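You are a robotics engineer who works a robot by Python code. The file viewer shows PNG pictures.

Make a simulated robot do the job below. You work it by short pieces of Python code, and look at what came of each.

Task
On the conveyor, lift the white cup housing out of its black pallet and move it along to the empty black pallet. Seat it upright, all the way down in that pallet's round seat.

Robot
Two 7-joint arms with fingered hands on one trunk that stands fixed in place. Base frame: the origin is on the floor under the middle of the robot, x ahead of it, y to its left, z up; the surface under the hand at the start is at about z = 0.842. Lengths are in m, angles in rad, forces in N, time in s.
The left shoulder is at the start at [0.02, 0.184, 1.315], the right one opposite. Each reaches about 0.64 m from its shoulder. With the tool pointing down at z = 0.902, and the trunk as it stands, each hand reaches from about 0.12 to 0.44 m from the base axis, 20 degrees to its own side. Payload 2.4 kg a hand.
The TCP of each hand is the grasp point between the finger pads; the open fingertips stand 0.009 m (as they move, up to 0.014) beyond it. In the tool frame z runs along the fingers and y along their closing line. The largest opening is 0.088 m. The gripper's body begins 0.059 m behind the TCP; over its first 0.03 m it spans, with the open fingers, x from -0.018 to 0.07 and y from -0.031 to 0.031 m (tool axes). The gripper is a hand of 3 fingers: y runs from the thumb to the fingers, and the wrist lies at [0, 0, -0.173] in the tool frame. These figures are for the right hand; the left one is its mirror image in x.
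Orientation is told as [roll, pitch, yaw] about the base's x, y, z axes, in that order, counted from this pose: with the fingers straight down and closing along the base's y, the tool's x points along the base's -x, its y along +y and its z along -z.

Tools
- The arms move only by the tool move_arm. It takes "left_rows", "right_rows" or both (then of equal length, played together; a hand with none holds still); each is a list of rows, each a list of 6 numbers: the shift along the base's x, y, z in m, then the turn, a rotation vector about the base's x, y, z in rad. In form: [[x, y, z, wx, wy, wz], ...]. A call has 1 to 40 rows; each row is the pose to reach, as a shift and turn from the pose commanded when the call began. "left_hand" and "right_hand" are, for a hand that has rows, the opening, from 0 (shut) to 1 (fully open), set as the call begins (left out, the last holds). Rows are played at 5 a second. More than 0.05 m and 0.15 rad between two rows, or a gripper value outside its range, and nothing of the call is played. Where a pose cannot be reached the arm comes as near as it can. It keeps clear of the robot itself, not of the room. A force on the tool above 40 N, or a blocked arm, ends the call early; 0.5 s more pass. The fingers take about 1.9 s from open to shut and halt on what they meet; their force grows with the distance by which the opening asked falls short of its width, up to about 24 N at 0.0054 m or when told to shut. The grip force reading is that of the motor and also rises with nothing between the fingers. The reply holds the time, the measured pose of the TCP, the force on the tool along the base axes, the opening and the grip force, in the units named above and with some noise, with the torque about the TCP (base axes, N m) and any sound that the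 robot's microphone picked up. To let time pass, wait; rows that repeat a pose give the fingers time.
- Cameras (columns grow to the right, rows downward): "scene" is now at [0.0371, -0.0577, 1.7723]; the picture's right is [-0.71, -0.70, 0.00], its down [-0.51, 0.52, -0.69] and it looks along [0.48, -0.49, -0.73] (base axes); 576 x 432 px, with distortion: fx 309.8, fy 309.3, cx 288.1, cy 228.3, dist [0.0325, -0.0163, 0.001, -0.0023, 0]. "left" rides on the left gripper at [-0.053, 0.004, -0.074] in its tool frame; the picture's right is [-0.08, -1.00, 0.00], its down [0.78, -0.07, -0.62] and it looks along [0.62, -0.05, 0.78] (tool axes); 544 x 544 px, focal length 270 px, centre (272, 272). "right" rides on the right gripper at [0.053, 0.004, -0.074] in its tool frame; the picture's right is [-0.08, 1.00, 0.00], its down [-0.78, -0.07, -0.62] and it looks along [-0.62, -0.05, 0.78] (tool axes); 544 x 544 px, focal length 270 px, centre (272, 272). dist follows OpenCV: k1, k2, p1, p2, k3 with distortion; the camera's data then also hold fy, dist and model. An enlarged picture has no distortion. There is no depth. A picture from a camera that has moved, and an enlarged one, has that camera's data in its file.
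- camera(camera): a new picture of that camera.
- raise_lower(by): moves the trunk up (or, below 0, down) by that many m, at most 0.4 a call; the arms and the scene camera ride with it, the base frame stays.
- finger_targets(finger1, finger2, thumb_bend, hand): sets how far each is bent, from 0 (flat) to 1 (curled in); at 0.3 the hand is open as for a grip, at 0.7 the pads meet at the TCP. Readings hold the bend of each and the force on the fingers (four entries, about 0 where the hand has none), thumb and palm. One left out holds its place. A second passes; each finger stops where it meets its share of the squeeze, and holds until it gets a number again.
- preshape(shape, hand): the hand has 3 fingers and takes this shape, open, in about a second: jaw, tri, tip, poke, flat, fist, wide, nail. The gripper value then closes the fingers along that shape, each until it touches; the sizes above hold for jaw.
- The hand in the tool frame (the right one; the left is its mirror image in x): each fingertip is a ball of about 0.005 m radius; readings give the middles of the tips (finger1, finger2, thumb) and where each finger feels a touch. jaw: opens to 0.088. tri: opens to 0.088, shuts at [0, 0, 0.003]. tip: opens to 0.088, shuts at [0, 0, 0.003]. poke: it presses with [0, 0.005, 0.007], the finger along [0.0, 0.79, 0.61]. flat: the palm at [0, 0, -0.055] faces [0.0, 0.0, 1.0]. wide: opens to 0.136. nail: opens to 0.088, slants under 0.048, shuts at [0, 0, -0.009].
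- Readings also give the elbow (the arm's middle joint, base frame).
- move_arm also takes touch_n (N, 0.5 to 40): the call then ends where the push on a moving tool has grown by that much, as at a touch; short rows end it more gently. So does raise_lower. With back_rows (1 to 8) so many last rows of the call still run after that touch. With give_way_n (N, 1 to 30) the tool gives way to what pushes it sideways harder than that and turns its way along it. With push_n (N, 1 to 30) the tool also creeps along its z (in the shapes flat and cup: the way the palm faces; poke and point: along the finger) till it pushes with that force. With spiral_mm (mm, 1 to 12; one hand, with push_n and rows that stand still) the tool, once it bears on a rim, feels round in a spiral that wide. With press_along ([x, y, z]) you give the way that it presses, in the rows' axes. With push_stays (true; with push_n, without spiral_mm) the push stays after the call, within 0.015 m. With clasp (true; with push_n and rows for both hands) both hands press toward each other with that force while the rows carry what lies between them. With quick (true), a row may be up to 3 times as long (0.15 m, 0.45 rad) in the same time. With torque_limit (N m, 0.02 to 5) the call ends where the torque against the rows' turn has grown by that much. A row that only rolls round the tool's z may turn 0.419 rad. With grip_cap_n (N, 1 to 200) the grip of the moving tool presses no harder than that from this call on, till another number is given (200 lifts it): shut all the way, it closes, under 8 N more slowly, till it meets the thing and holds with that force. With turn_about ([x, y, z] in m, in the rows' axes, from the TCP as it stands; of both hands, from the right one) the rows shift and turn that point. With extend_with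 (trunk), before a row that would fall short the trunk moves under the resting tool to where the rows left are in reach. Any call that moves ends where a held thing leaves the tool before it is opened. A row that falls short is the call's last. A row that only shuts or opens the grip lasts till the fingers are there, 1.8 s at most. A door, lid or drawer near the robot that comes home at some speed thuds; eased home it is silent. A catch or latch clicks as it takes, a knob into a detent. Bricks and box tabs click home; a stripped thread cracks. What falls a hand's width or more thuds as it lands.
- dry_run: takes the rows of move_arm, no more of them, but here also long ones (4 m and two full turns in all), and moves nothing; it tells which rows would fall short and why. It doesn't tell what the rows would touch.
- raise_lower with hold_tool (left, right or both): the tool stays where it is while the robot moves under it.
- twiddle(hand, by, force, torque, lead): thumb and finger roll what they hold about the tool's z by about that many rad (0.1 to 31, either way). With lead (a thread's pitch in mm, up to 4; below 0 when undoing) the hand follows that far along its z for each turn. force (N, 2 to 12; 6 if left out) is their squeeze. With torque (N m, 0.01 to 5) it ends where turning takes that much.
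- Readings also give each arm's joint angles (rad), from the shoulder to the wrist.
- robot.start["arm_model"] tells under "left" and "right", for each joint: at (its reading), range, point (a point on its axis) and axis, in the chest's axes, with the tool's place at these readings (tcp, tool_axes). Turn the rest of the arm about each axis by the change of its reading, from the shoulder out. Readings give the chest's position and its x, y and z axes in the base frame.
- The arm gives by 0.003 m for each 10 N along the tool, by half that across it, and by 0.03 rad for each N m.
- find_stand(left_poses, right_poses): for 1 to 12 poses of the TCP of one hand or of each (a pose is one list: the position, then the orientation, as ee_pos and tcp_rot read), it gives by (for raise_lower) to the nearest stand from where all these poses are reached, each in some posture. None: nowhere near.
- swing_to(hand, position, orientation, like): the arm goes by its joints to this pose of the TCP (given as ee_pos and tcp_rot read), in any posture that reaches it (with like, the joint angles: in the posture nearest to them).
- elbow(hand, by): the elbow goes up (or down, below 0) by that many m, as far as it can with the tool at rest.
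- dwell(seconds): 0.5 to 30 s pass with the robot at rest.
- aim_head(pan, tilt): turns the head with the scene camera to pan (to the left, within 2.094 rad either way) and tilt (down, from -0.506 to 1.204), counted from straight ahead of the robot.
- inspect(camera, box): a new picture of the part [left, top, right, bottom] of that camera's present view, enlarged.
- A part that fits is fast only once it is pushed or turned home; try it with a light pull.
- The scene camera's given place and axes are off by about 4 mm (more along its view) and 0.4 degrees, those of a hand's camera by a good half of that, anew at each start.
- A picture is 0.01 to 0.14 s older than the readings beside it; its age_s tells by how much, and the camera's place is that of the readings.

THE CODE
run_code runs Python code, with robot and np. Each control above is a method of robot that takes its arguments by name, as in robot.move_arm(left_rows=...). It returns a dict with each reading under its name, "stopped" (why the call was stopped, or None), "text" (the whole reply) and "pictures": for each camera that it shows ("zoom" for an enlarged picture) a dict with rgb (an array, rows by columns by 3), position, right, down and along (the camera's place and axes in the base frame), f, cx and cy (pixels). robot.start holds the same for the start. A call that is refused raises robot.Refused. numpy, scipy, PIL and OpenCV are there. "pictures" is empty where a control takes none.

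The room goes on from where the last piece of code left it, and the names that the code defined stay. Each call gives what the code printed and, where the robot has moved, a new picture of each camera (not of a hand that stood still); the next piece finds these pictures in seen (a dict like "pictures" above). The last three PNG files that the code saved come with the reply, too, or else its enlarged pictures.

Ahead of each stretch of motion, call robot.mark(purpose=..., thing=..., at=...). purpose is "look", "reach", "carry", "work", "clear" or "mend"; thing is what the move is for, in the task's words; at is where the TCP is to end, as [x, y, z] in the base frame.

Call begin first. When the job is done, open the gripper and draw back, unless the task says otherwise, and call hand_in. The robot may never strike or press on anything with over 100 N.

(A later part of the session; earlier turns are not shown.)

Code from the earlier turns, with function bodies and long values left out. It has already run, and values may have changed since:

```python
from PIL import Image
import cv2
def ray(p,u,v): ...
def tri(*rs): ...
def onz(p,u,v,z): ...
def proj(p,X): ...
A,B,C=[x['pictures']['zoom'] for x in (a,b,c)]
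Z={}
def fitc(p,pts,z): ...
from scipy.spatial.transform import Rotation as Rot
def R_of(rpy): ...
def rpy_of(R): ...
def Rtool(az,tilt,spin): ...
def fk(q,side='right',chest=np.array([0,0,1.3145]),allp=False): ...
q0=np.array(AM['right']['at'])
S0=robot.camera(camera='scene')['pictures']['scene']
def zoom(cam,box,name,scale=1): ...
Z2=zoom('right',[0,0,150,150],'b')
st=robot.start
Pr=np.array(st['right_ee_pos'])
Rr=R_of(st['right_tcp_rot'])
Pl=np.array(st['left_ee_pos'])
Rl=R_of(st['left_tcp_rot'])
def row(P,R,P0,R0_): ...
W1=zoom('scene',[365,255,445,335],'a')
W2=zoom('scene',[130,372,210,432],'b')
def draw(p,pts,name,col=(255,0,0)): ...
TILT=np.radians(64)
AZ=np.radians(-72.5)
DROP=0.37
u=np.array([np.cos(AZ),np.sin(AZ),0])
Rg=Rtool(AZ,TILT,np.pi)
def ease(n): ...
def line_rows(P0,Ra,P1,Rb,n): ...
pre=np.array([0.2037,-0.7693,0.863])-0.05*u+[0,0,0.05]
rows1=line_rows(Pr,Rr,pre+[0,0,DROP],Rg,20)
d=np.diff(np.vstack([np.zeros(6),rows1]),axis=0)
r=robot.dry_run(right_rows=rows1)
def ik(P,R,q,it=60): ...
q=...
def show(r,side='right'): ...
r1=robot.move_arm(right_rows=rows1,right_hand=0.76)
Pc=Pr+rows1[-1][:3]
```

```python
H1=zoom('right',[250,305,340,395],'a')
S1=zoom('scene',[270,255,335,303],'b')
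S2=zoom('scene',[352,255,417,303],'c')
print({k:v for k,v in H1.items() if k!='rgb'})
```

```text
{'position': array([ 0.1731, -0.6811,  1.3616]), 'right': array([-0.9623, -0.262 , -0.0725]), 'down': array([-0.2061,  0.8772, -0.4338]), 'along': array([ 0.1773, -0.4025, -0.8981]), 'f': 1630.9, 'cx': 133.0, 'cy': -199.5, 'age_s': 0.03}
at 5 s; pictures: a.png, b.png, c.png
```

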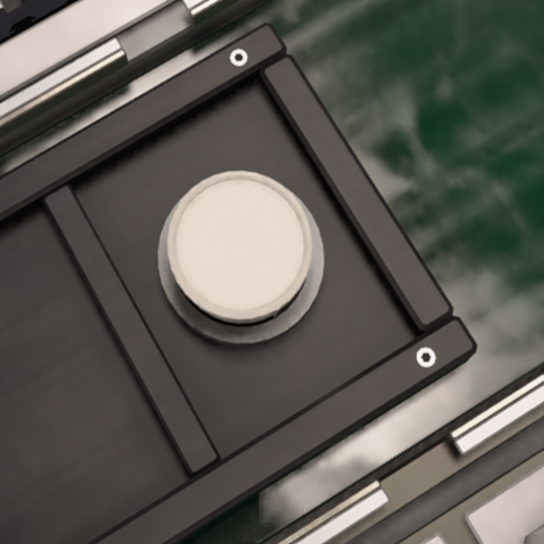

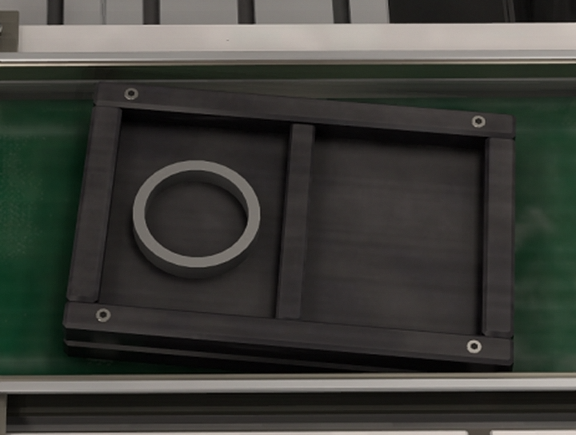

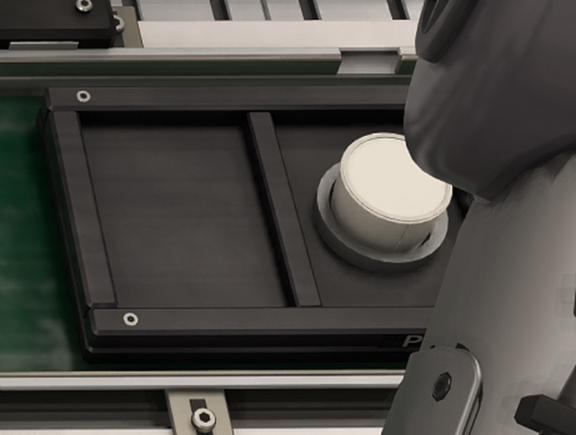

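```python
print('screw near',tri(ray(H1,426,356),ray(A,126,106)))
print('screw far',tri(ray(H1,238,57),ray(A,65,289)))
for z in (0.868,0.872,0.876):
    print(z,'top H1',fitc(H1,[(168,247),(240,171),(312,247),(240,322),(189,193),(291,301)],z),
      'start',fitc(Z['a'],[(101,220),(125,173),(180,158),(270,182),(345,250),(373,325),(345,373),(290,387),(200,363),(125,295)],z),
      'scene',fitc(S2,[(340,168),(385,132),(452,190),(405,223),(356,200)],z))
for z in (0.844,0.848,0.852):
    print(z,'ring H1',fitc(H1,[(158,258),(324,258),(241,343),(183,319),(300,318)],z),
      'start',fitc(Z['a'],[(156,150),(180,109),(240,89),(330,109),(420,184),(461,275),(440,330),(390,351)],z),
      'scene',fitc(S2,[(317,200),(335,239),(390,263),(435,249),(448,220)],z))
    print('  dst scene',fitc(S1,[(133,213),(197,160),(260,214),(196,267)],z))
```

```text
screw near (array([ 0.1422, -0.7532,  0.8536]), [0.0006873421552643667, 0.0006873421552642968])
screw far (array([ 0.2171, -0.8279,  0.8539]), [0.0007236895561836769, 0.0007236895561836457])
0.868 top H1 (array([ 0.2012, -0.7684]), np.float64(0.0432), np.float64(0.00027)) start (array([ 0.2042, -0.7707]), np.float64(0.0439), np.float64(0.00033)) scene (array([ 0.2075, -0.7739]), np.float64(0.0432), np.float64(0.00014))
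0.872 top H1 (array([ 0.2009, -0.7677]), np.float64(0.0429), np.float64(0.00027)) start (array([ 0.2027, -0.7672]), np.float64(0.0434), np.float64(0.00032)) scene (array([ 0.2067, -0.7707]), np.float64(0.043), np.float64(0.00014))
0.876 top H1 (array([ 0.2007, -0.7669]), np.float64(0.0425), np.float64(0.00027)) start (array([ 0.2011, -0.7638]), np.float64(0.0429), np.float64(0.00032)) scene (array([ 0.206 , -0.7675]), np.float64(0.0428), np.float64(0.00014))
0.844 ring H1 (array([ 0.2016, -0.7693]), np.float64(0.0513), np.float64(0.0001)) start (array([ 0.2052, -0.7726]), np.float64(0.0517), np.float64(0.00023)) scene (array([ 0.2078, -0.775 ]), np.float64(0.0513), np.float64(0.00032))
  dst scene (array([ 0.4681, -0.5159]), np.float64(0.0513), np.float64(6e-05))
0.848 ring H1 (array([ 0.2013, -0.7686]), np.float64(0.0509), np.float64(0.0001)) start (array([ 0.2037, -0.7693]), np.float64(0.0512), np.float64(0.00023)) scene (array([ 0.2071, -0.7719]), np.float64(0.0511), np.float64(0.00032))
  dst scene (array([ 0.4662, -0.514 ]), np.float64(0.0511), np.float64(6e-05))
0.852 ring H1 (array([ 0.2011, -0.7679]), np.float64(0.0505), np.float64(0.0001)) start (array([ 0.2022, -0.766 ]), np.float64(0.0506), np.float64(0.00023)) scene (array([ 0.2064, -0.7688]), np.float64(0.0509), np.float64(0.00032))
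  dst scene (array([ 0.4644, -0.512 ]), np.float64(0.0509), np.float64(6e-05))
at 5 s; pictures: none, as the robot has not moved
```

```python
robot.mark(purpose='reach',thing='white cup housing',at=[float(x) for x in pre])
r2=robot.raise_lower(by=-DROP)
show(r2)
Pc=Pc-[0,0,DROP]
```

```text
t 9.6 stopped None
  ee_pos [0.1896, -0.7207, 0.9133]
  tcp_rot [0.006, 1.12, 1.878]
  force [-0.7, 0.5, -0.3]
  wrist_torque [0.01, -0.02, -0.03]
  grip_width 0.0647
  grasp_force 0.0
  finger forces [0.1, 0.0, 0.0, 0.0, 0.0, 0.1]
  fingertips [[0.0083, 0.0393, 0.0026], [-0.0078, 0.0391, 0.0032], [0.0001, -0.0392, 0.003]]
  joint angles [2.85, 0.86, -1.079, 1.208, -2.59, -0.096, -2.197]
  elbow [0.0715, -0.3804, 1.0767]
  chest [0.0003, 0.0001, 0.9477] left [0.276, -0.0014, 0.7145] [-0.3, -0.4, 0.4]
at 10 s; pictures: scene, right, left
```

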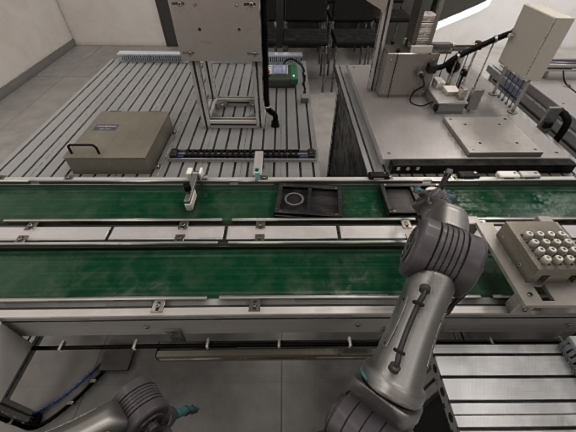

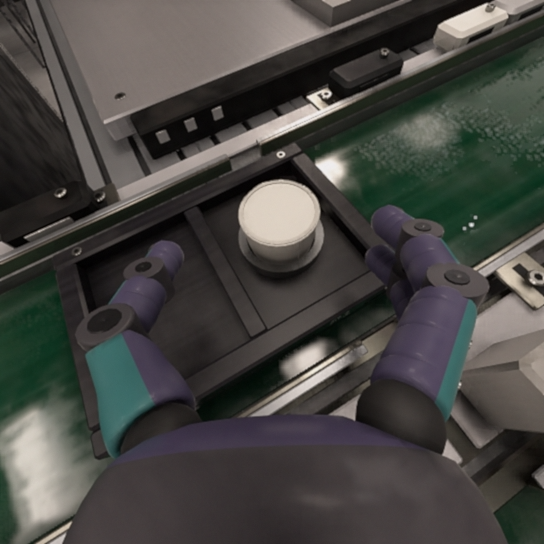

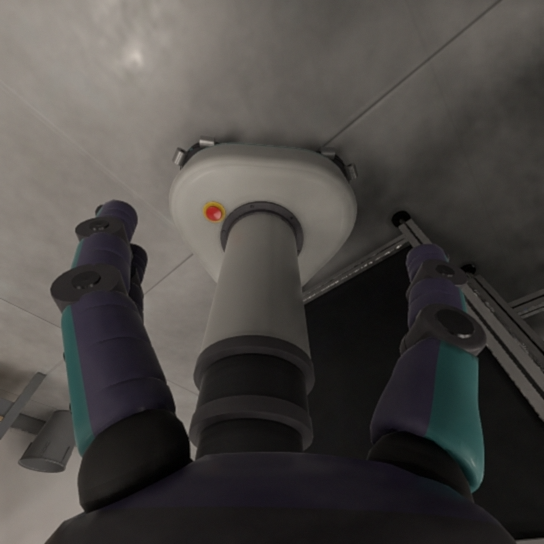

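```python
H2=zoom('right',[225,165,340,280],'a',2)
S3=zoom('scene',[270,170,350,230],'b',1.5)
H2f=robot.camera(camera='right')['pictures']['right']
Image.fromarray(H2f['rgb']).resize((1088,1088),Image.BICUBIC).save('c.png')
print({k:v for k,v in H2.items() if k!='rgb'})
```

```text
{'position': array([ 0.172 , -0.6811,  0.993 ]), 'right': array([-0.9626, -0.2606, -0.0747]), 'down': array([-0.2041,  0.8778, -0.4333]), 'along': array([ 0.1785, -0.4019, -0.8981]), 'f': 1276.4, 'cx': 222.3, 'cy': 506.2, 'age_s': 0.013}
at 10 s; pictures: a.png, b.png, c.png
```

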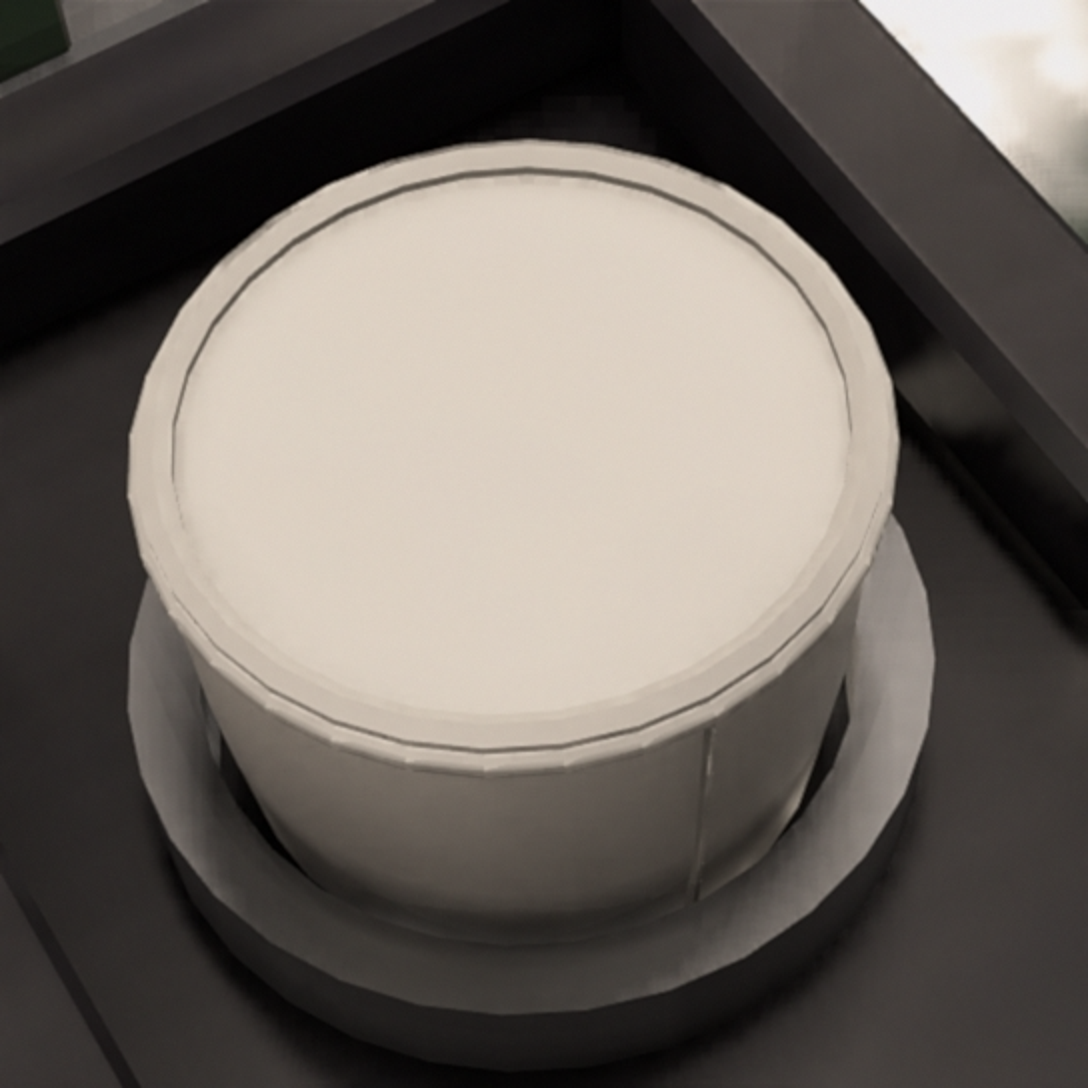

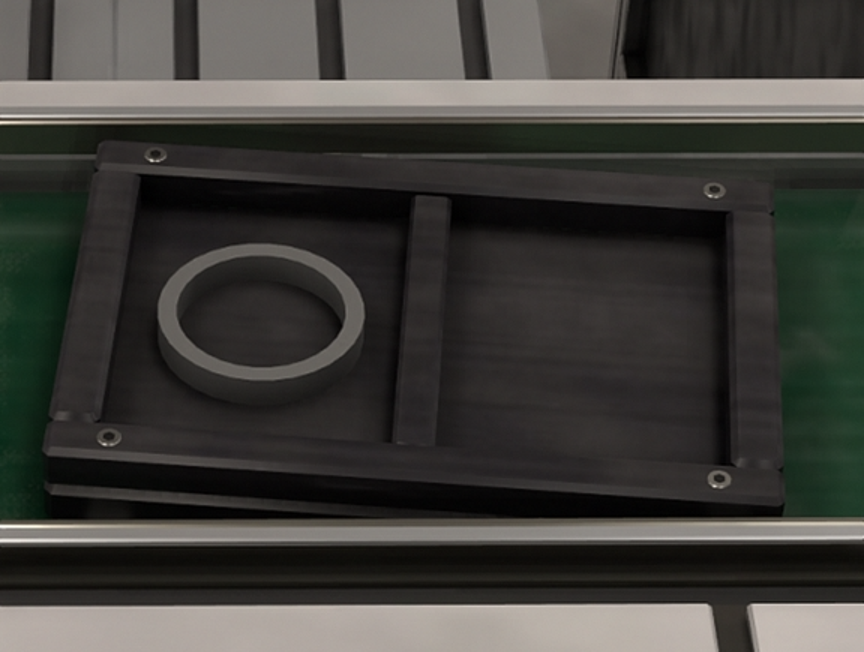

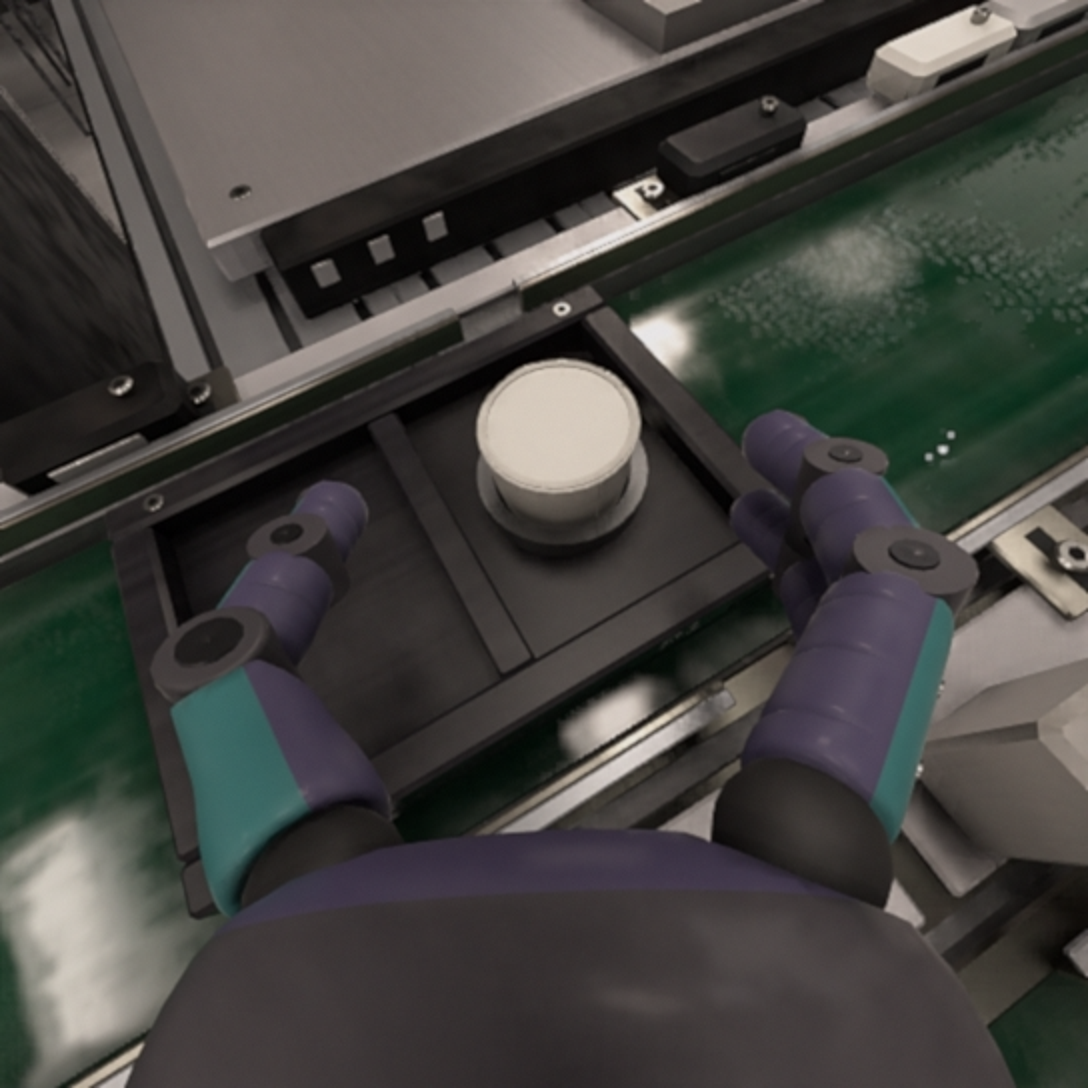

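```python
h=lambda L,s=2:[((a_+0.5)/s-0.5,(b_+0.5)/s-0.5) for a_,b_ in L]
top=h([(128,490),(145,378),(205,272),(320,190),(440,147),(525,139),(630,151),(730,190),(810,250),(871,328),(899,440),(890,520),(840,610),(770,680),(650,745),(490,774),(335,742),(215,665),(150,575)])
ring=h([(128,680),(140,750),(185,845),(265,930),(380,990),(510,1014),(640,997),(770,935),(865,850),(918,755),(935,655),(926,590)])
ringin=h([(220,770),(265,840),(325,892),(520,944),(690,903),(790,828),(835,760),(849,712)])
ringbot=h([(510,1070),(400,1055),(640,1052)])
for z in (0.868,0.870,0.872,0.874,0.876): print(z,'top',fitc(H2,top,z))
for z in (0.846,0.848,0.850,0.852,0.854): print(z,'ring',fitc(H2,ring,z),fitc(H2,ringin,z))
print('far screw',tri(ray(H2f,280.3,154.3),ray(H1,238,57)),tri(ray(H2f,280.3,154.3),ray(A,65,289)))
print('far-left screw',tri(ray(H2f,76.5,250.5),ray(S2,83,97)))
P2=np.array(r2['right_ee_pos']);R2=R_of(r2['right_tcp_rot'])
print('cam in tool',R2.T@(H2f['position']-P2))
im=cv2.resize(H2f['rgb'],None,fx=2,fy=2,interpolation=cv2.INTER_CUBIC)
for t in r2['right_fingertips']:
    X=P2+R2@np.array(t);uv=proj(H2f,X);dd=(X-H2f['position'])@H2f['along']
    cv2.circle(im,(int(uv[0]*2+.5),int(uv[1]*2+.5)),int(2*270*0.005/dd),(255,255,0),1)
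Image.fromarray(im[350:700,200:950]).resize((1500,700)).save('a.png')
s3=h([(157,312),(260,243),(365,312),(260,381)],1.5)
for z in (0.846,0.850,0.854): print(z,'dst low',fitc(S3,s3,z),'high',fitc(S1,[(133,213),(197,160),(260,214),(196,267)],z))
```

```text
0.868 top (array([ 0.2033, -0.7757]), np.float64(0.0474), np.float64(0.0002))
0.87 top (array([ 0.2028, -0.7742]), np.float64(0.0466), np.float64(0.0002))
0.872 top (array([ 0.2023, -0.7727]), np.float64(0.0459), np.float64(0.0002))
0.874 top (array([ 0.2018, -0.7712]), np.float64(0.0451), np.float64(0.00019))
0.876 top (array([ 0.2013, -0.7697]), np.float64(0.0444), np.float64(0.00019))
0.846 ring (array([ 0.2029, -0.7749]), np.float64(0.055), np.float64(0.00015)) (array([ 0.203 , -0.7746]), np.float64(0.0449), np.float64(5e-05))
0.848 ring (array([ 0.2025, -0.7736]), np.float64(0.0543), np.float64(0.00015)) (array([ 0.2026, -0.7733]), np.float64(0.0443), np.float64(5e-05))
0.85 ring (array([ 0.202 , -0.7724]), np.float64(0.0535), np.float64(0.00014)) (array([ 0.2021, -0.772 ]), np.float64(0.0437), np.float64(5e-05))
0.852 ring (array([ 0.2016, -0.7711]), np.float64(0.0528), np.float64(0.00014)) (array([ 0.2017, -0.7708]), np.float64(0.0431), np.float64(5e-05))
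0.854 ring (array([ 0.2012, -0.7698]), np.float64(0.052), np.float64(0.00014)) (array([ 0.2013, -0.7695]), np.float64(0.0425), np.float64(5e-05))
far screw (array([ 0.2155, -0.8255,  0.8634]), [0.00015449434179144362, 0.00015449434179143375]) (array([ 0.2058, -0.7971,  0.8869]), [0.001979909818861926, 0.001979909818861816])
far-left screw (array([ 0.3225, -0.7285,  0.856 ]), [0.0005054367062264506, 0.000505436706226243])
cam in tool [ 0.053   0.0052 -0.0735]
0.846 dst low (array([ 0.4733, -0.5242]), np.float64(0.0526), np.float64(3e-05)) high (array([ 0.4672, -0.515 ]), np.float64(0.0512), np.float64(6e-05))
0.85 dst low (array([ 0.4701, -0.5209]), np.float64(0.0522), np.float64(3e-05)) high (array([ 0.4653, -0.513 ]), np.float64(0.051), np.float64(6e-05))
0.854 dst low (array([ 0.467 , -0.5175]), np.float64(0.0518), np.float64(3e-05)) high (array([ 0.4634, -0.511 ]), np.float64(0.0508), np.float64(6e-05))
at 10 s; pictures: a.png
```

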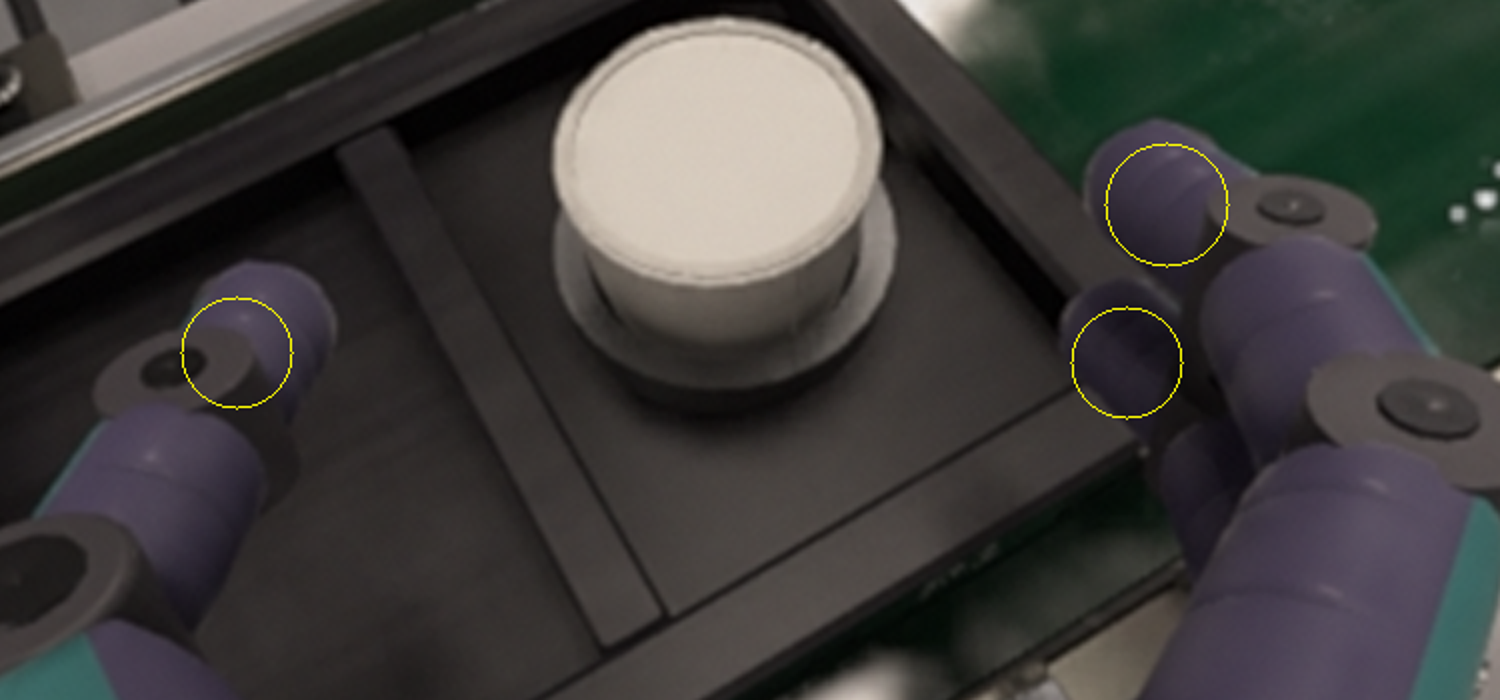

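```python
Hb=zoom('right',[255,130,305,180],'x1');Hd=zoom('right',[45,175,125,255],'x2');He=zoom('right',[494,250,544,300],'x3');Hf=zoom('right',[305,40,400,135],'x4')
Image.fromarray(np.vstack([np.hstack([Hb['rgb'],Hd['rgb']]),np.hstack([He['rgb'],Hf['rgb']])])).save('a.png')
S4=zoom('scene',[355,165,445,235],'b',2)
Image.fromarray(np.hstack([A['rgb'],H1['rgb']])).save('c.png')
print(S4['position'],S3['position'],S1['position'],S0['position'])
for i in range(4):
    p=robot.camera(camera='right')['pictures']['right'];print(p['position'],p['along'],p['right'])
```

```text
[ 0.037  -0.0578  1.4049] [ 0.037  -0.0578  1.4049] [ 0.0373 -0.0577  1.7723] [ 0.0371 -0.0577  1.7723]
[ 0.172  -0.6811  0.993 ] [ 0.1785 -0.4019 -0.8981] [-0.9626 -0.2606 -0.0747]
[ 0.172  -0.6811  0.993 ] [ 0.1785 -0.4019 -0.8981] [-0.9626 -0.2606 -0.0747]
[ 0.172  -0.6811  0.993 ] [ 0.1785 -0.4019 -0.8981] [-0.9626 -0.2606 -0.0747]
[ 0.172  -0.6811  0.993 ] [ 0.1785 -0.4019 -0.8981] [-0.9626 -0.2606 -0.0747]
at 10 s; pictures: a.png, b.png, c.png
```

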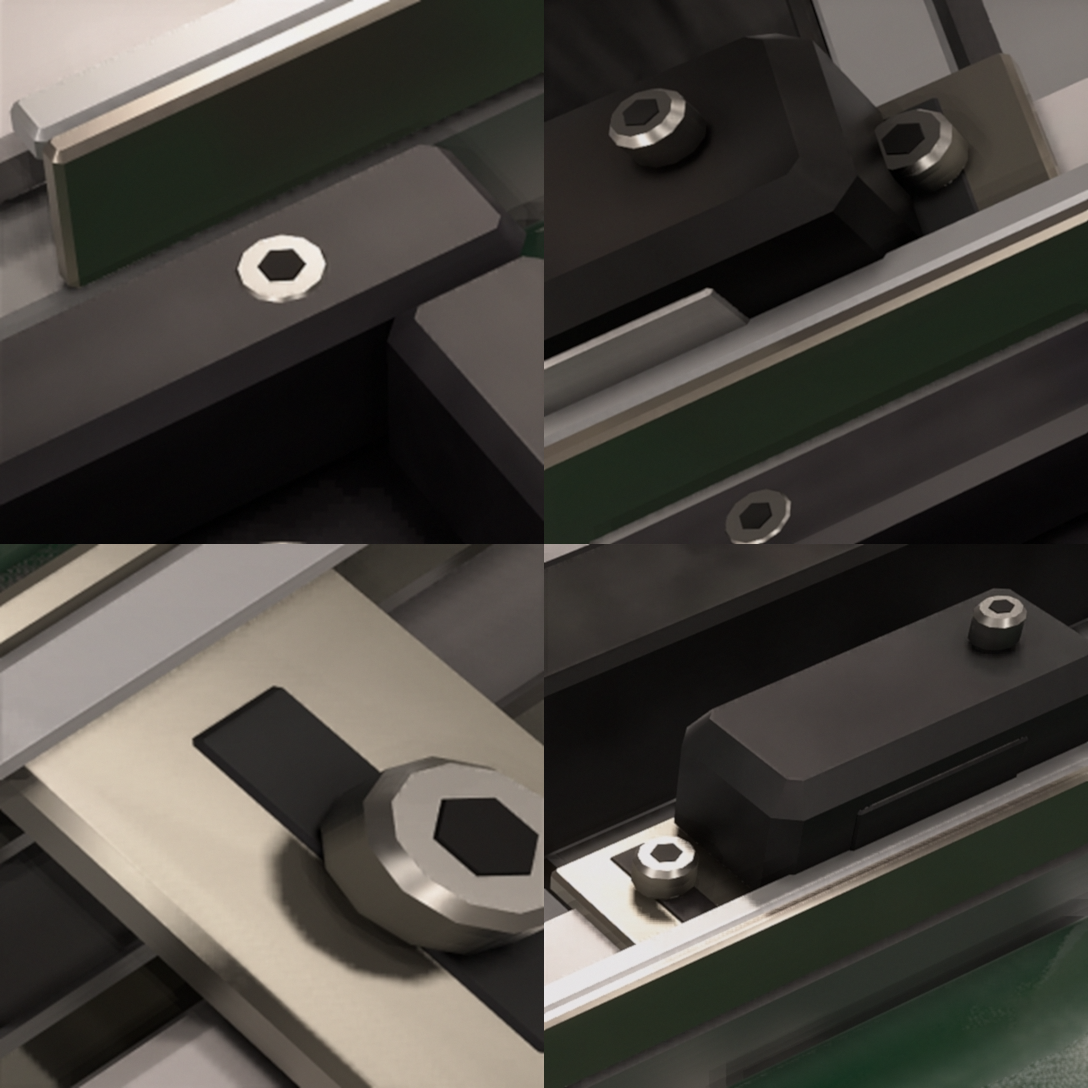

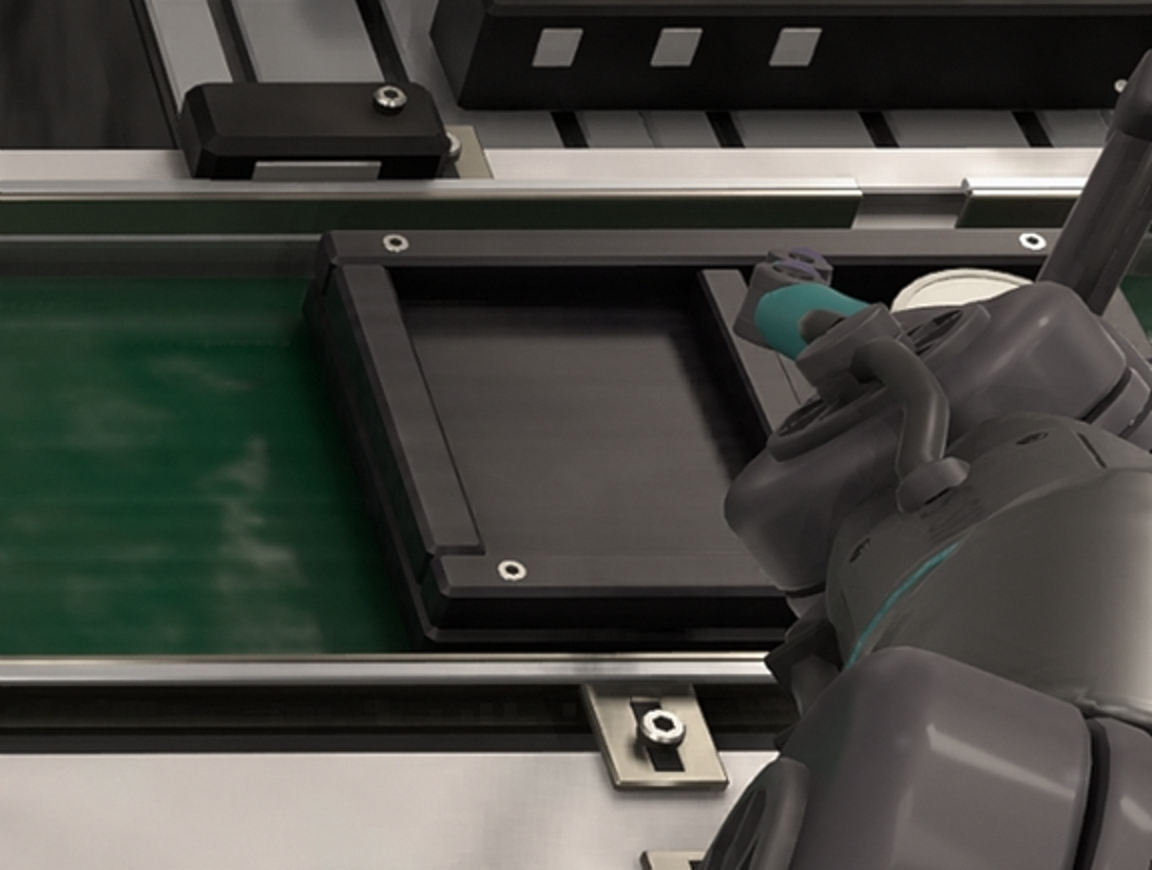

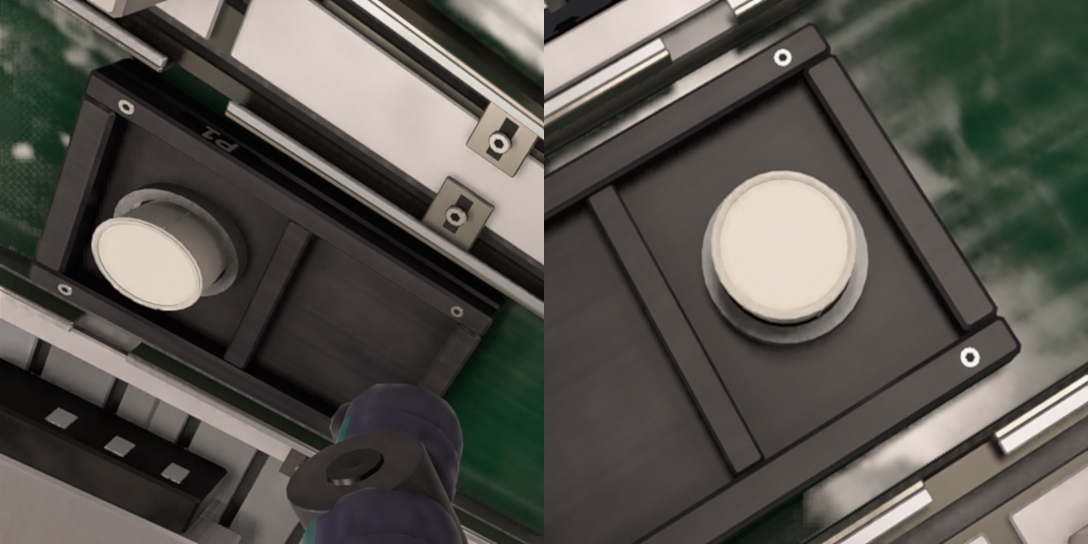

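```python
from scipy.optimize import least_squares
def s_(u_,v_,s): return ((u_+0.5)/s-0.5,(v_+0.5)/s-0.5)
# views: (cam kind, pose id)
V={'A':(A,'r','r0'),'B':(B,'r','r0'),'Za':(Z['a'],'r','r0'),'Zb':(Z['b'],'r','r0'),'Z2':(Z2,'r','r0'),'H1':(H1,'r','r1'),
   'H2':(H2,'r','r2'),'H2f':(H2f,'r','r2'),'Hb':(Hb,'r','r2'),'Hd':(Hd,'r','r2'),'He':(He,'r','r2'),'Hf':(Hf,'r','r2'),
   'C':(C,'s','s0'),'S1':(S1,'s','s1'),'S2':(S2,'s','s1'),'S3':(S3,'s','s2'),'S4':(S4,'s','s2')}
OBS={'a':[('A',126,106),('H1',426,356.5)],
 'b':[('Za',35,336),('H1',238.5,57),('Hb',281,265),('S4',*s_(1032,241,2))],
 'c':[('A',457,312),('S2',131,319),('C',384,256),('S4',*s_(511,570,2))],
 'd':[('S2',83,97),('Hd',757-544,516),('S4',*s_(395,242,2))],
 'e':[('B',230,149),('S1',474,346),('S3',*s_(719,479,1.5))],
 'f':[('Zb',526,238),('S1',103,315),('S3',*s_(109,437,1.5))],
 'g':[('Zb',200,451),('S1',131,94),('S3',*s_(155,154,1.5))],
 'h':[('B',80,273),('S1',478,121),('S3',*s_(714,190,1.5))],
 'br1':[('A',455,217),('S2',204,416),('S4',*s_(662,724,2))],
 'br2':[('Z2',33,355),('He',487,836-544)],
 'sens':[('Hd',643-544,111),('S2',84,4),('S4',*s_(390,96,2))],
 'w1':[('A',177,473),('H2f',*s_(325,272,2)),('S4',*s_(557,47,2))],
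 'w2':[('A',119,446),('H2f',*s_(380,249,2)),('S4',*s_(676,47,2))],
 'w3':[('A',61,418),('H2f',*s_(434,224,2)),('S4',*s_(796,47,2))]}
CIR={'top':[('H2',top),('H1',[(168,247),(240,171),(312,247),(240,322),(189,193),(291,301)]),('Za',[(101,220),(125,173),(180,158),(270,182),(345,250),(373,325),(345,373),(290,387),(200,363),(125,295)])],
 'ring':[('H2',ring),('H1',[(158,258),(324,258),(241,343),(183,319),(300,318)]),('Za',[(156,150),(180,109),(240,89),(330,109),(420,184),(461,275),(440,330),(390,351)])],
 'dring':[('Zb',[(149,263),(260,187),(373,268),(262,343),(185,322),(335,208)]),('S1',[(133,213),(197,160),(260,214),(196,267)]),('S3',s3)]}
def corr(p,mount,pose):
    Rm=np.array([p['right'],p['down'],p['along']]).T
    Rn=Rot.from_rotvec(pose[3:]).as_matrix()@Rm@Rot.from_rotvec(mount[3:]).as_matrix()
    q=dict(p);q['position']=p['position']+Rm@mount[:3]+pose[:3];q['right'],q['down'],q['along']=Rn.T
    return q
def BA(V,OBS,CIR,verbose=True):
    poses=sorted({v[2] for v in V.values()});names=list(OBS);cn=list(CIR)
    X0=[tri(*[ray(V[v][0],a_,b_) for v,a_,b_ in OBS[n]])[0] for n in names]
    C0={'top':[0.2,-0.767,0.878,0.0213],'ring':[0.2,-0.767,0.856,0.0253],'dring':[0.462,-0.51,0.856,0.0253]}
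    x0=np.r_[np.zeros(12+6*len(poses)),np.ravel(X0),np.ravel([C0[c] for c in cn])]
    def unpack(x):
        m={'r':x[:6],'s':x[6:12]};k=12;ps={p:x[k+6*i:k+6*i+6] for i,p in enumerate(poses)};k+=6*len(poses)
        X={n:x[k+3*i:k+3*i+3] for i,n in enumerate(names)};k+=3*len(names)
        Cc={n:x[k+4*i:k+4*i+4] for i,n in enumerate(cn)}
        return m,ps,X,Cc
    def res(x):
        m,ps,X,Cc=unpack(x);W={k:corr(v[0],m[v[1]],ps[v[2]]) for k,v in V.items()}
        r=[m['r']/np.array([.0022,.0022,.003,.004,.004,.004]),m['s']/np.array([.004,.004,.006,.007,.007,.007])]
        for p in poses: r.append(ps[p]/(np.array([.0006]*3+[.002]*3) if p[0]=='r' else np.array([.001,.001,.002]+[.001]*3)))
        for n in names:
            for v,a_,b_ in OBS[n]: r.append((proj(W[v],X[n])-[a_,b_])/(0.5 if v=='H2f' else 1.0 if W[v]['f']<2000 else 2.0))
        for n in cn:
            for v,pts in CIR[n]:
                for a_,b_ in pts:
                    P=onz(W[v],a_,b_,Cc[n][2]);dist=np.linalg.norm(P-W[v]['position'])
                    r.append([(np.linalg.norm(P[:2]-Cc[n][:2])-Cc[n][3])/np.hypot(0.0002,1.2*dist/W[v]['f'])])
        r.append([(X[n][2]-X['a'][2])/0.0004 for n in 'bcdefgh'])
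        r.append([(Cc['ring'][2]-Cc['dring'][2])/0.0003,(Cc['ring'][3]-Cc['dring'][3])/0.0001])
        return np.concatenate([np.ravel(i) for i in r])
    sol=least_squares(res,x0,x_scale=0.001,loss='soft_l1')
    m,ps,X,Cc=unpack(sol.x);sd=unpack(np.sqrt(np.diag(np.linalg.inv(sol.jac.T@sol.jac))))
    if verbose:
        print('cost',sol.cost,len(sol.fun),'max',np.abs(sol.fun).max());print(m);print(ps)
        for n in X: print(n,X[n])
        for n in Cc: print(n,Cc[n],'+-',sd[3][n])
    return m,ps,X,Cc,{k:corr(v[0],m[v[1]],ps[v[2]]) for k,v in V.items()}
m,ps,X,Cc,W=BA(V,OBS,CIR)
```

```text
cost 19.827033278336266 215 max 2.3182262261970537
{'r': array([-0.0018,  0.0014, -0.0027, -0.0034,  0.0014, -0.0009]), 's': array([ 0.0009,  0.0025,  0.0078, -0.0005,  0.0047, -0.0005])}
{'r0': array([-0.    , -0.0001,  0.    ,  0.0001,  0.0006, -0.0004]), 'r1': array([ 0.    , -0.0001,  0.0001, -0.0002, -0.0001,  0.0001]), 'r2': array([-0.    ,  0.0001, -0.0001,  0.0015,  0.0014,  0.0003]), 's0': array([-0.    , -0.0001,  0.0002, -0.0001,  0.    , -0.    ]), 's1': array([-0.0001, -0.    , -0.0003,  0.    ,  0.    , -0.0001]), 's2': array([ 0.0001,  0.0001, -0.0007,  0.0001, -0.    ,  0.0001])}
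a [ 0.1418 -0.748   0.8651]
b [ 0.2153 -0.8214  0.8651]
c [ 0.2411 -0.6491  0.8651]
d [ 0.3145 -0.7223  0.8652]
e [ 0.3365 -0.5384  0.865 ]
f [ 0.4456 -0.4503  0.865 ]
g [ 0.5112 -0.531   0.8651]
h [ 0.4019 -0.6192  0.865 ]
br1 [ 0.1986 -0.6359  0.8611]
br2 [ 0.068  -0.7642  0.8632]
sens [ 0.3384 -0.7539  0.8758]
w1 [ 0.3507 -0.8727  0.8215]
w2 [ 0.3296 -0.8942  0.8213]
w3 [ 0.3078 -0.9145  0.8224]
top [ 0.2004 -0.762   0.8829  0.0211] +- [0.0022 0.0018 0.0035 0.0001]
ring [ 0.2006 -0.7627  0.8612  0.025 ] +- [0.0022 0.0018 0.0035 0.0001]
dring [ 0.454  -0.51    0.8613  0.0251] +- [0.0025 0.0018 0.0035 0.0001]
at 10 s; pictures: none, as the robot has not moved
```

```python
T1=zoom('right',[130,225,200,295],'x');T2=zoom('right',[355,195,445,285],'x')
def outline(p,Pt,Rt,tips,rad=0.005):
    im=p['rgb'].copy();im=np.clip(im*1.6,0,255).astype(np.uint8)
    for t in tips:
        X=Pt+Rt@np.array(t);d=X-p['position'];d/=np.linalg.norm(d);e1=np.cross(d,[0,0,1]);e1/=np.linalg.norm(e1);e2=np.cross(d,e1)
        for a_ in np.linspace(0,2*np.pi,40):
            uv=proj(p,X+rad*(np.cos(a_)*e1+np.sin(a_)*e2));cv2.circle(im,(int(uv[0]),int(uv[1])),1,(255,255,0),-1)
    return im
z6=np.zeros(6)
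Image.fromarray(np.hstack([outline(corr(T,m['r'],z6),P2,R2,r2['right_fingertips']) for T in (T1,T2)])).save('a.png')
T3=zoom('right',[230,300,400,440],'b',2)
print('near rail end L',tri(ray(W['H1'],380,487),ray(W['A'],229,107),ray(W['H2f'],*s_(718,688,2))))
print('far rail end',tri(ray(W['H1'],117,42),ray(W['S4'],*s_(857,180,2)),ray(W['H2f'],*s_(452,314,2))))
print('block corner',tri(ray(W['Z2'],215,425),ray(W['H2f'],*s_(1040,730,2))))
for z in (0.849,0.851,0.853,0.855): print(z,[np.linalg.norm(onz(W['H2'],a_,b_,z)[:2]-Cc['ring'][:2]).round(4) for a_,b_ in ringbot])
print('inner',fitc(W['H2'],ringin,Cc['ring'][2]))
```

```text
near rail end L (array([ 0.1474, -0.711 ,  0.8587]), [0.00021280210762009374, 0.0007399807537667787, 0.0006925887255224125])
far rail end (array([ 0.2543, -0.8175,  0.8618]), [0.00029673465580340956, 0.0009892413399505795, 0.001229179778540864])
block corner (array([ 0.0903, -0.712 ,  0.8738]), [0.002846441146951453, 0.00284644114695155])
0.849 [np.float64(0.0233), np.float64(0.0237), np.float64(0.0231)]
0.851 [np.float64(0.0242), np.float64(0.0245), np.float64(0.024)]
0.853 [np.float64(0.0251), np.float64(0.0253), np.float64(0.0249)]
0.855 [np.float64(0.026), np.float64(0.0261), np.float64(0.0258)]
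inner (array([ 0.2006, -0.7623]), np.float64(0.0407), np.float64(5e-05))
at 10 s; pictures: x.png, a.png, b.png
```

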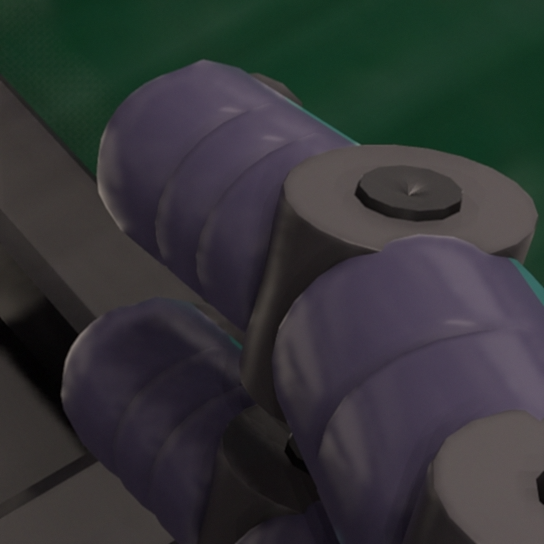

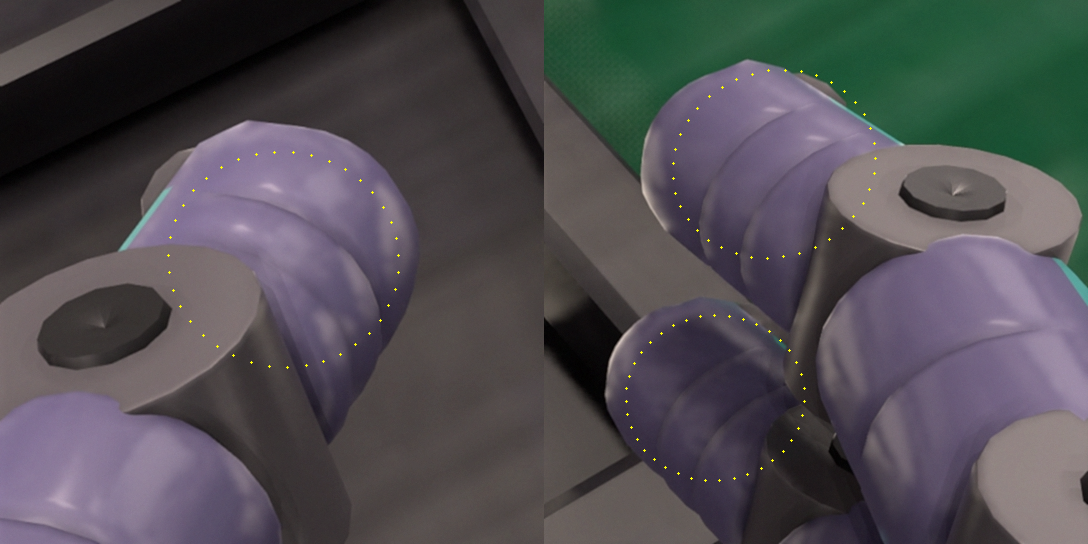

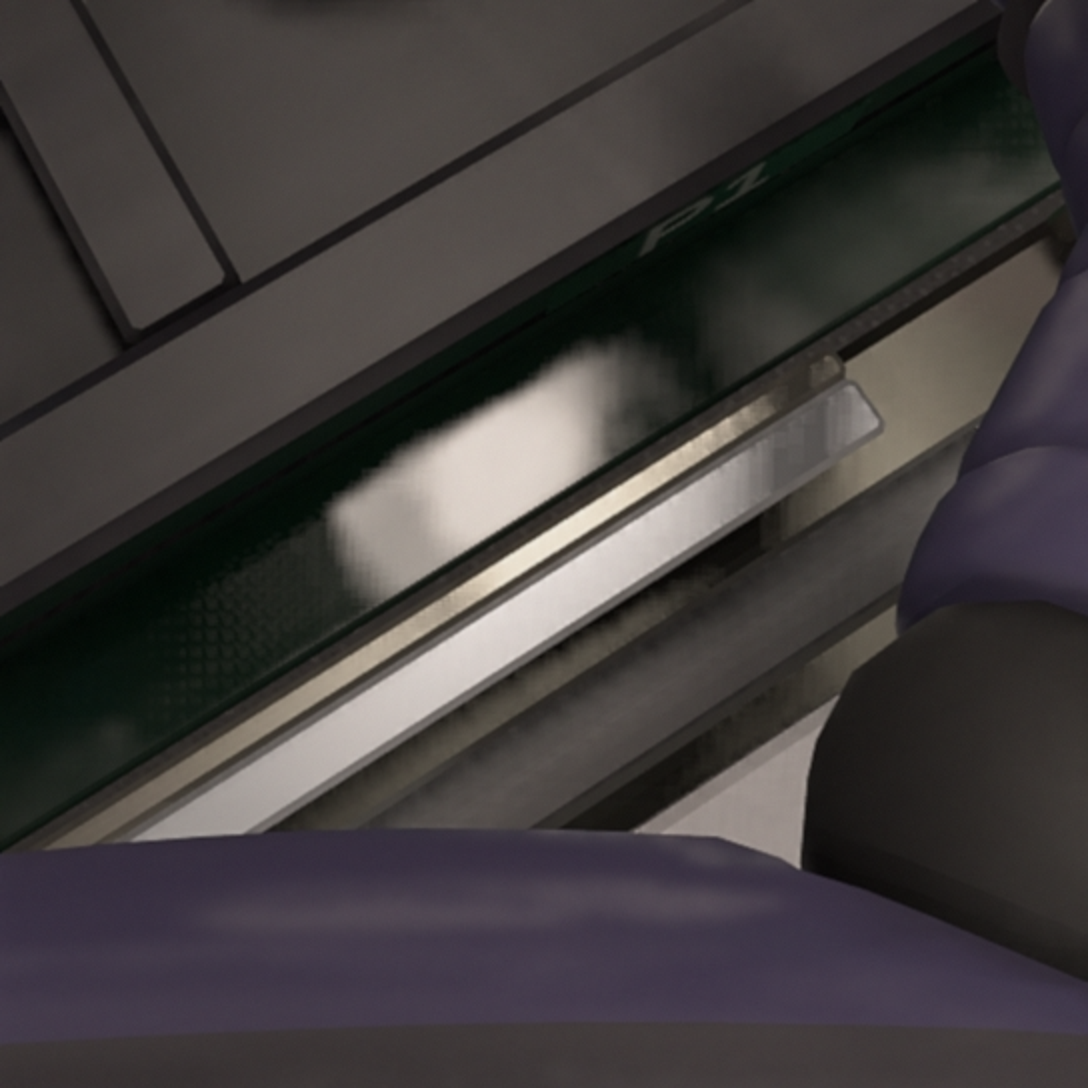

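```python
offs=[]
for rr,pp in ((st,A),(r1,H1),(r2,H2)):
    offs.append(R_of(rr['right_tcp_rot']).T@(pp['position']-np.array(rr['right_ee_pos'])))
print(np.array(offs));camoff=np.mean(offs,axis=0)
Pnow=0.5*(P2+H2['position']-R2@camoff);print('now',Pnow)
cup=np.array([0.2005,-0.7623,0.0]);G=cup-0.0027*u+[0,0,0.8764]
d=G-Pnow;print('shift',d)
rows=[]
for s in ease(8):
    sh=d*s; sh[2]=d[2]*s**1.5
    rows.append(list(sh)+[0,0,0])
print(robot.dry_run(right_rows=rows)['text'])
robot.mark(purpose='reach',thing='white cup housing',at=[float(x) for x in G])
r3=robot.move_arm(right_rows=rows,right_hand=0.57,touch_n=5)
show(r3)
H3=zoom('right',[170,150,390,370],'a',2)
```

```text
[[ 0.0512  0.0052 -0.0733]
 [ 0.0518  0.0031 -0.0721]
 [ 0.053   0.0052 -0.0735]]
now [ 0.1893 -0.7208  0.9139]
shift [ 0.0104 -0.0389 -0.0375]
every row is in reach
right fingertips at the last pose, as now bent (base frame): [[0.164, -0.777, 0.882], [0.162, -0.771, 0.867], [0.237, -0.75, 0.875]]
t 12.4 stopped None
  ee_pos [0.1987, -0.7591, 0.876]
  tcp_rot [0.006, 1.12, 1.878]
  force [-0.2, -0.7, -0.5]
  wrist_torque [0.0, 0.0, -0.01]
  grip_width 0.0489
  grasp_force 0.0
  finger forces [0.1, 0.1, 0.0, 0.0, 0.1, 0.1]
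  fingertips [[0.008, 0.0302, 0.0034], [-0.0083, 0.0304, 0.0031], [0.0, -0.0313, 0.0032]]
  joint angles [2.436, 1.073, -0.906, 0.764, -2.506, 0.073, -2.121]
  elbow [0.0939, -0.4063, 1.0104]
  chest [0.0003, 0.0002, 0.9476] left [0.2759, -0.0013, 0.7141] [-1.0, 0.5, -0.3]
at 12 s; pictures: scene, right, a.png
```

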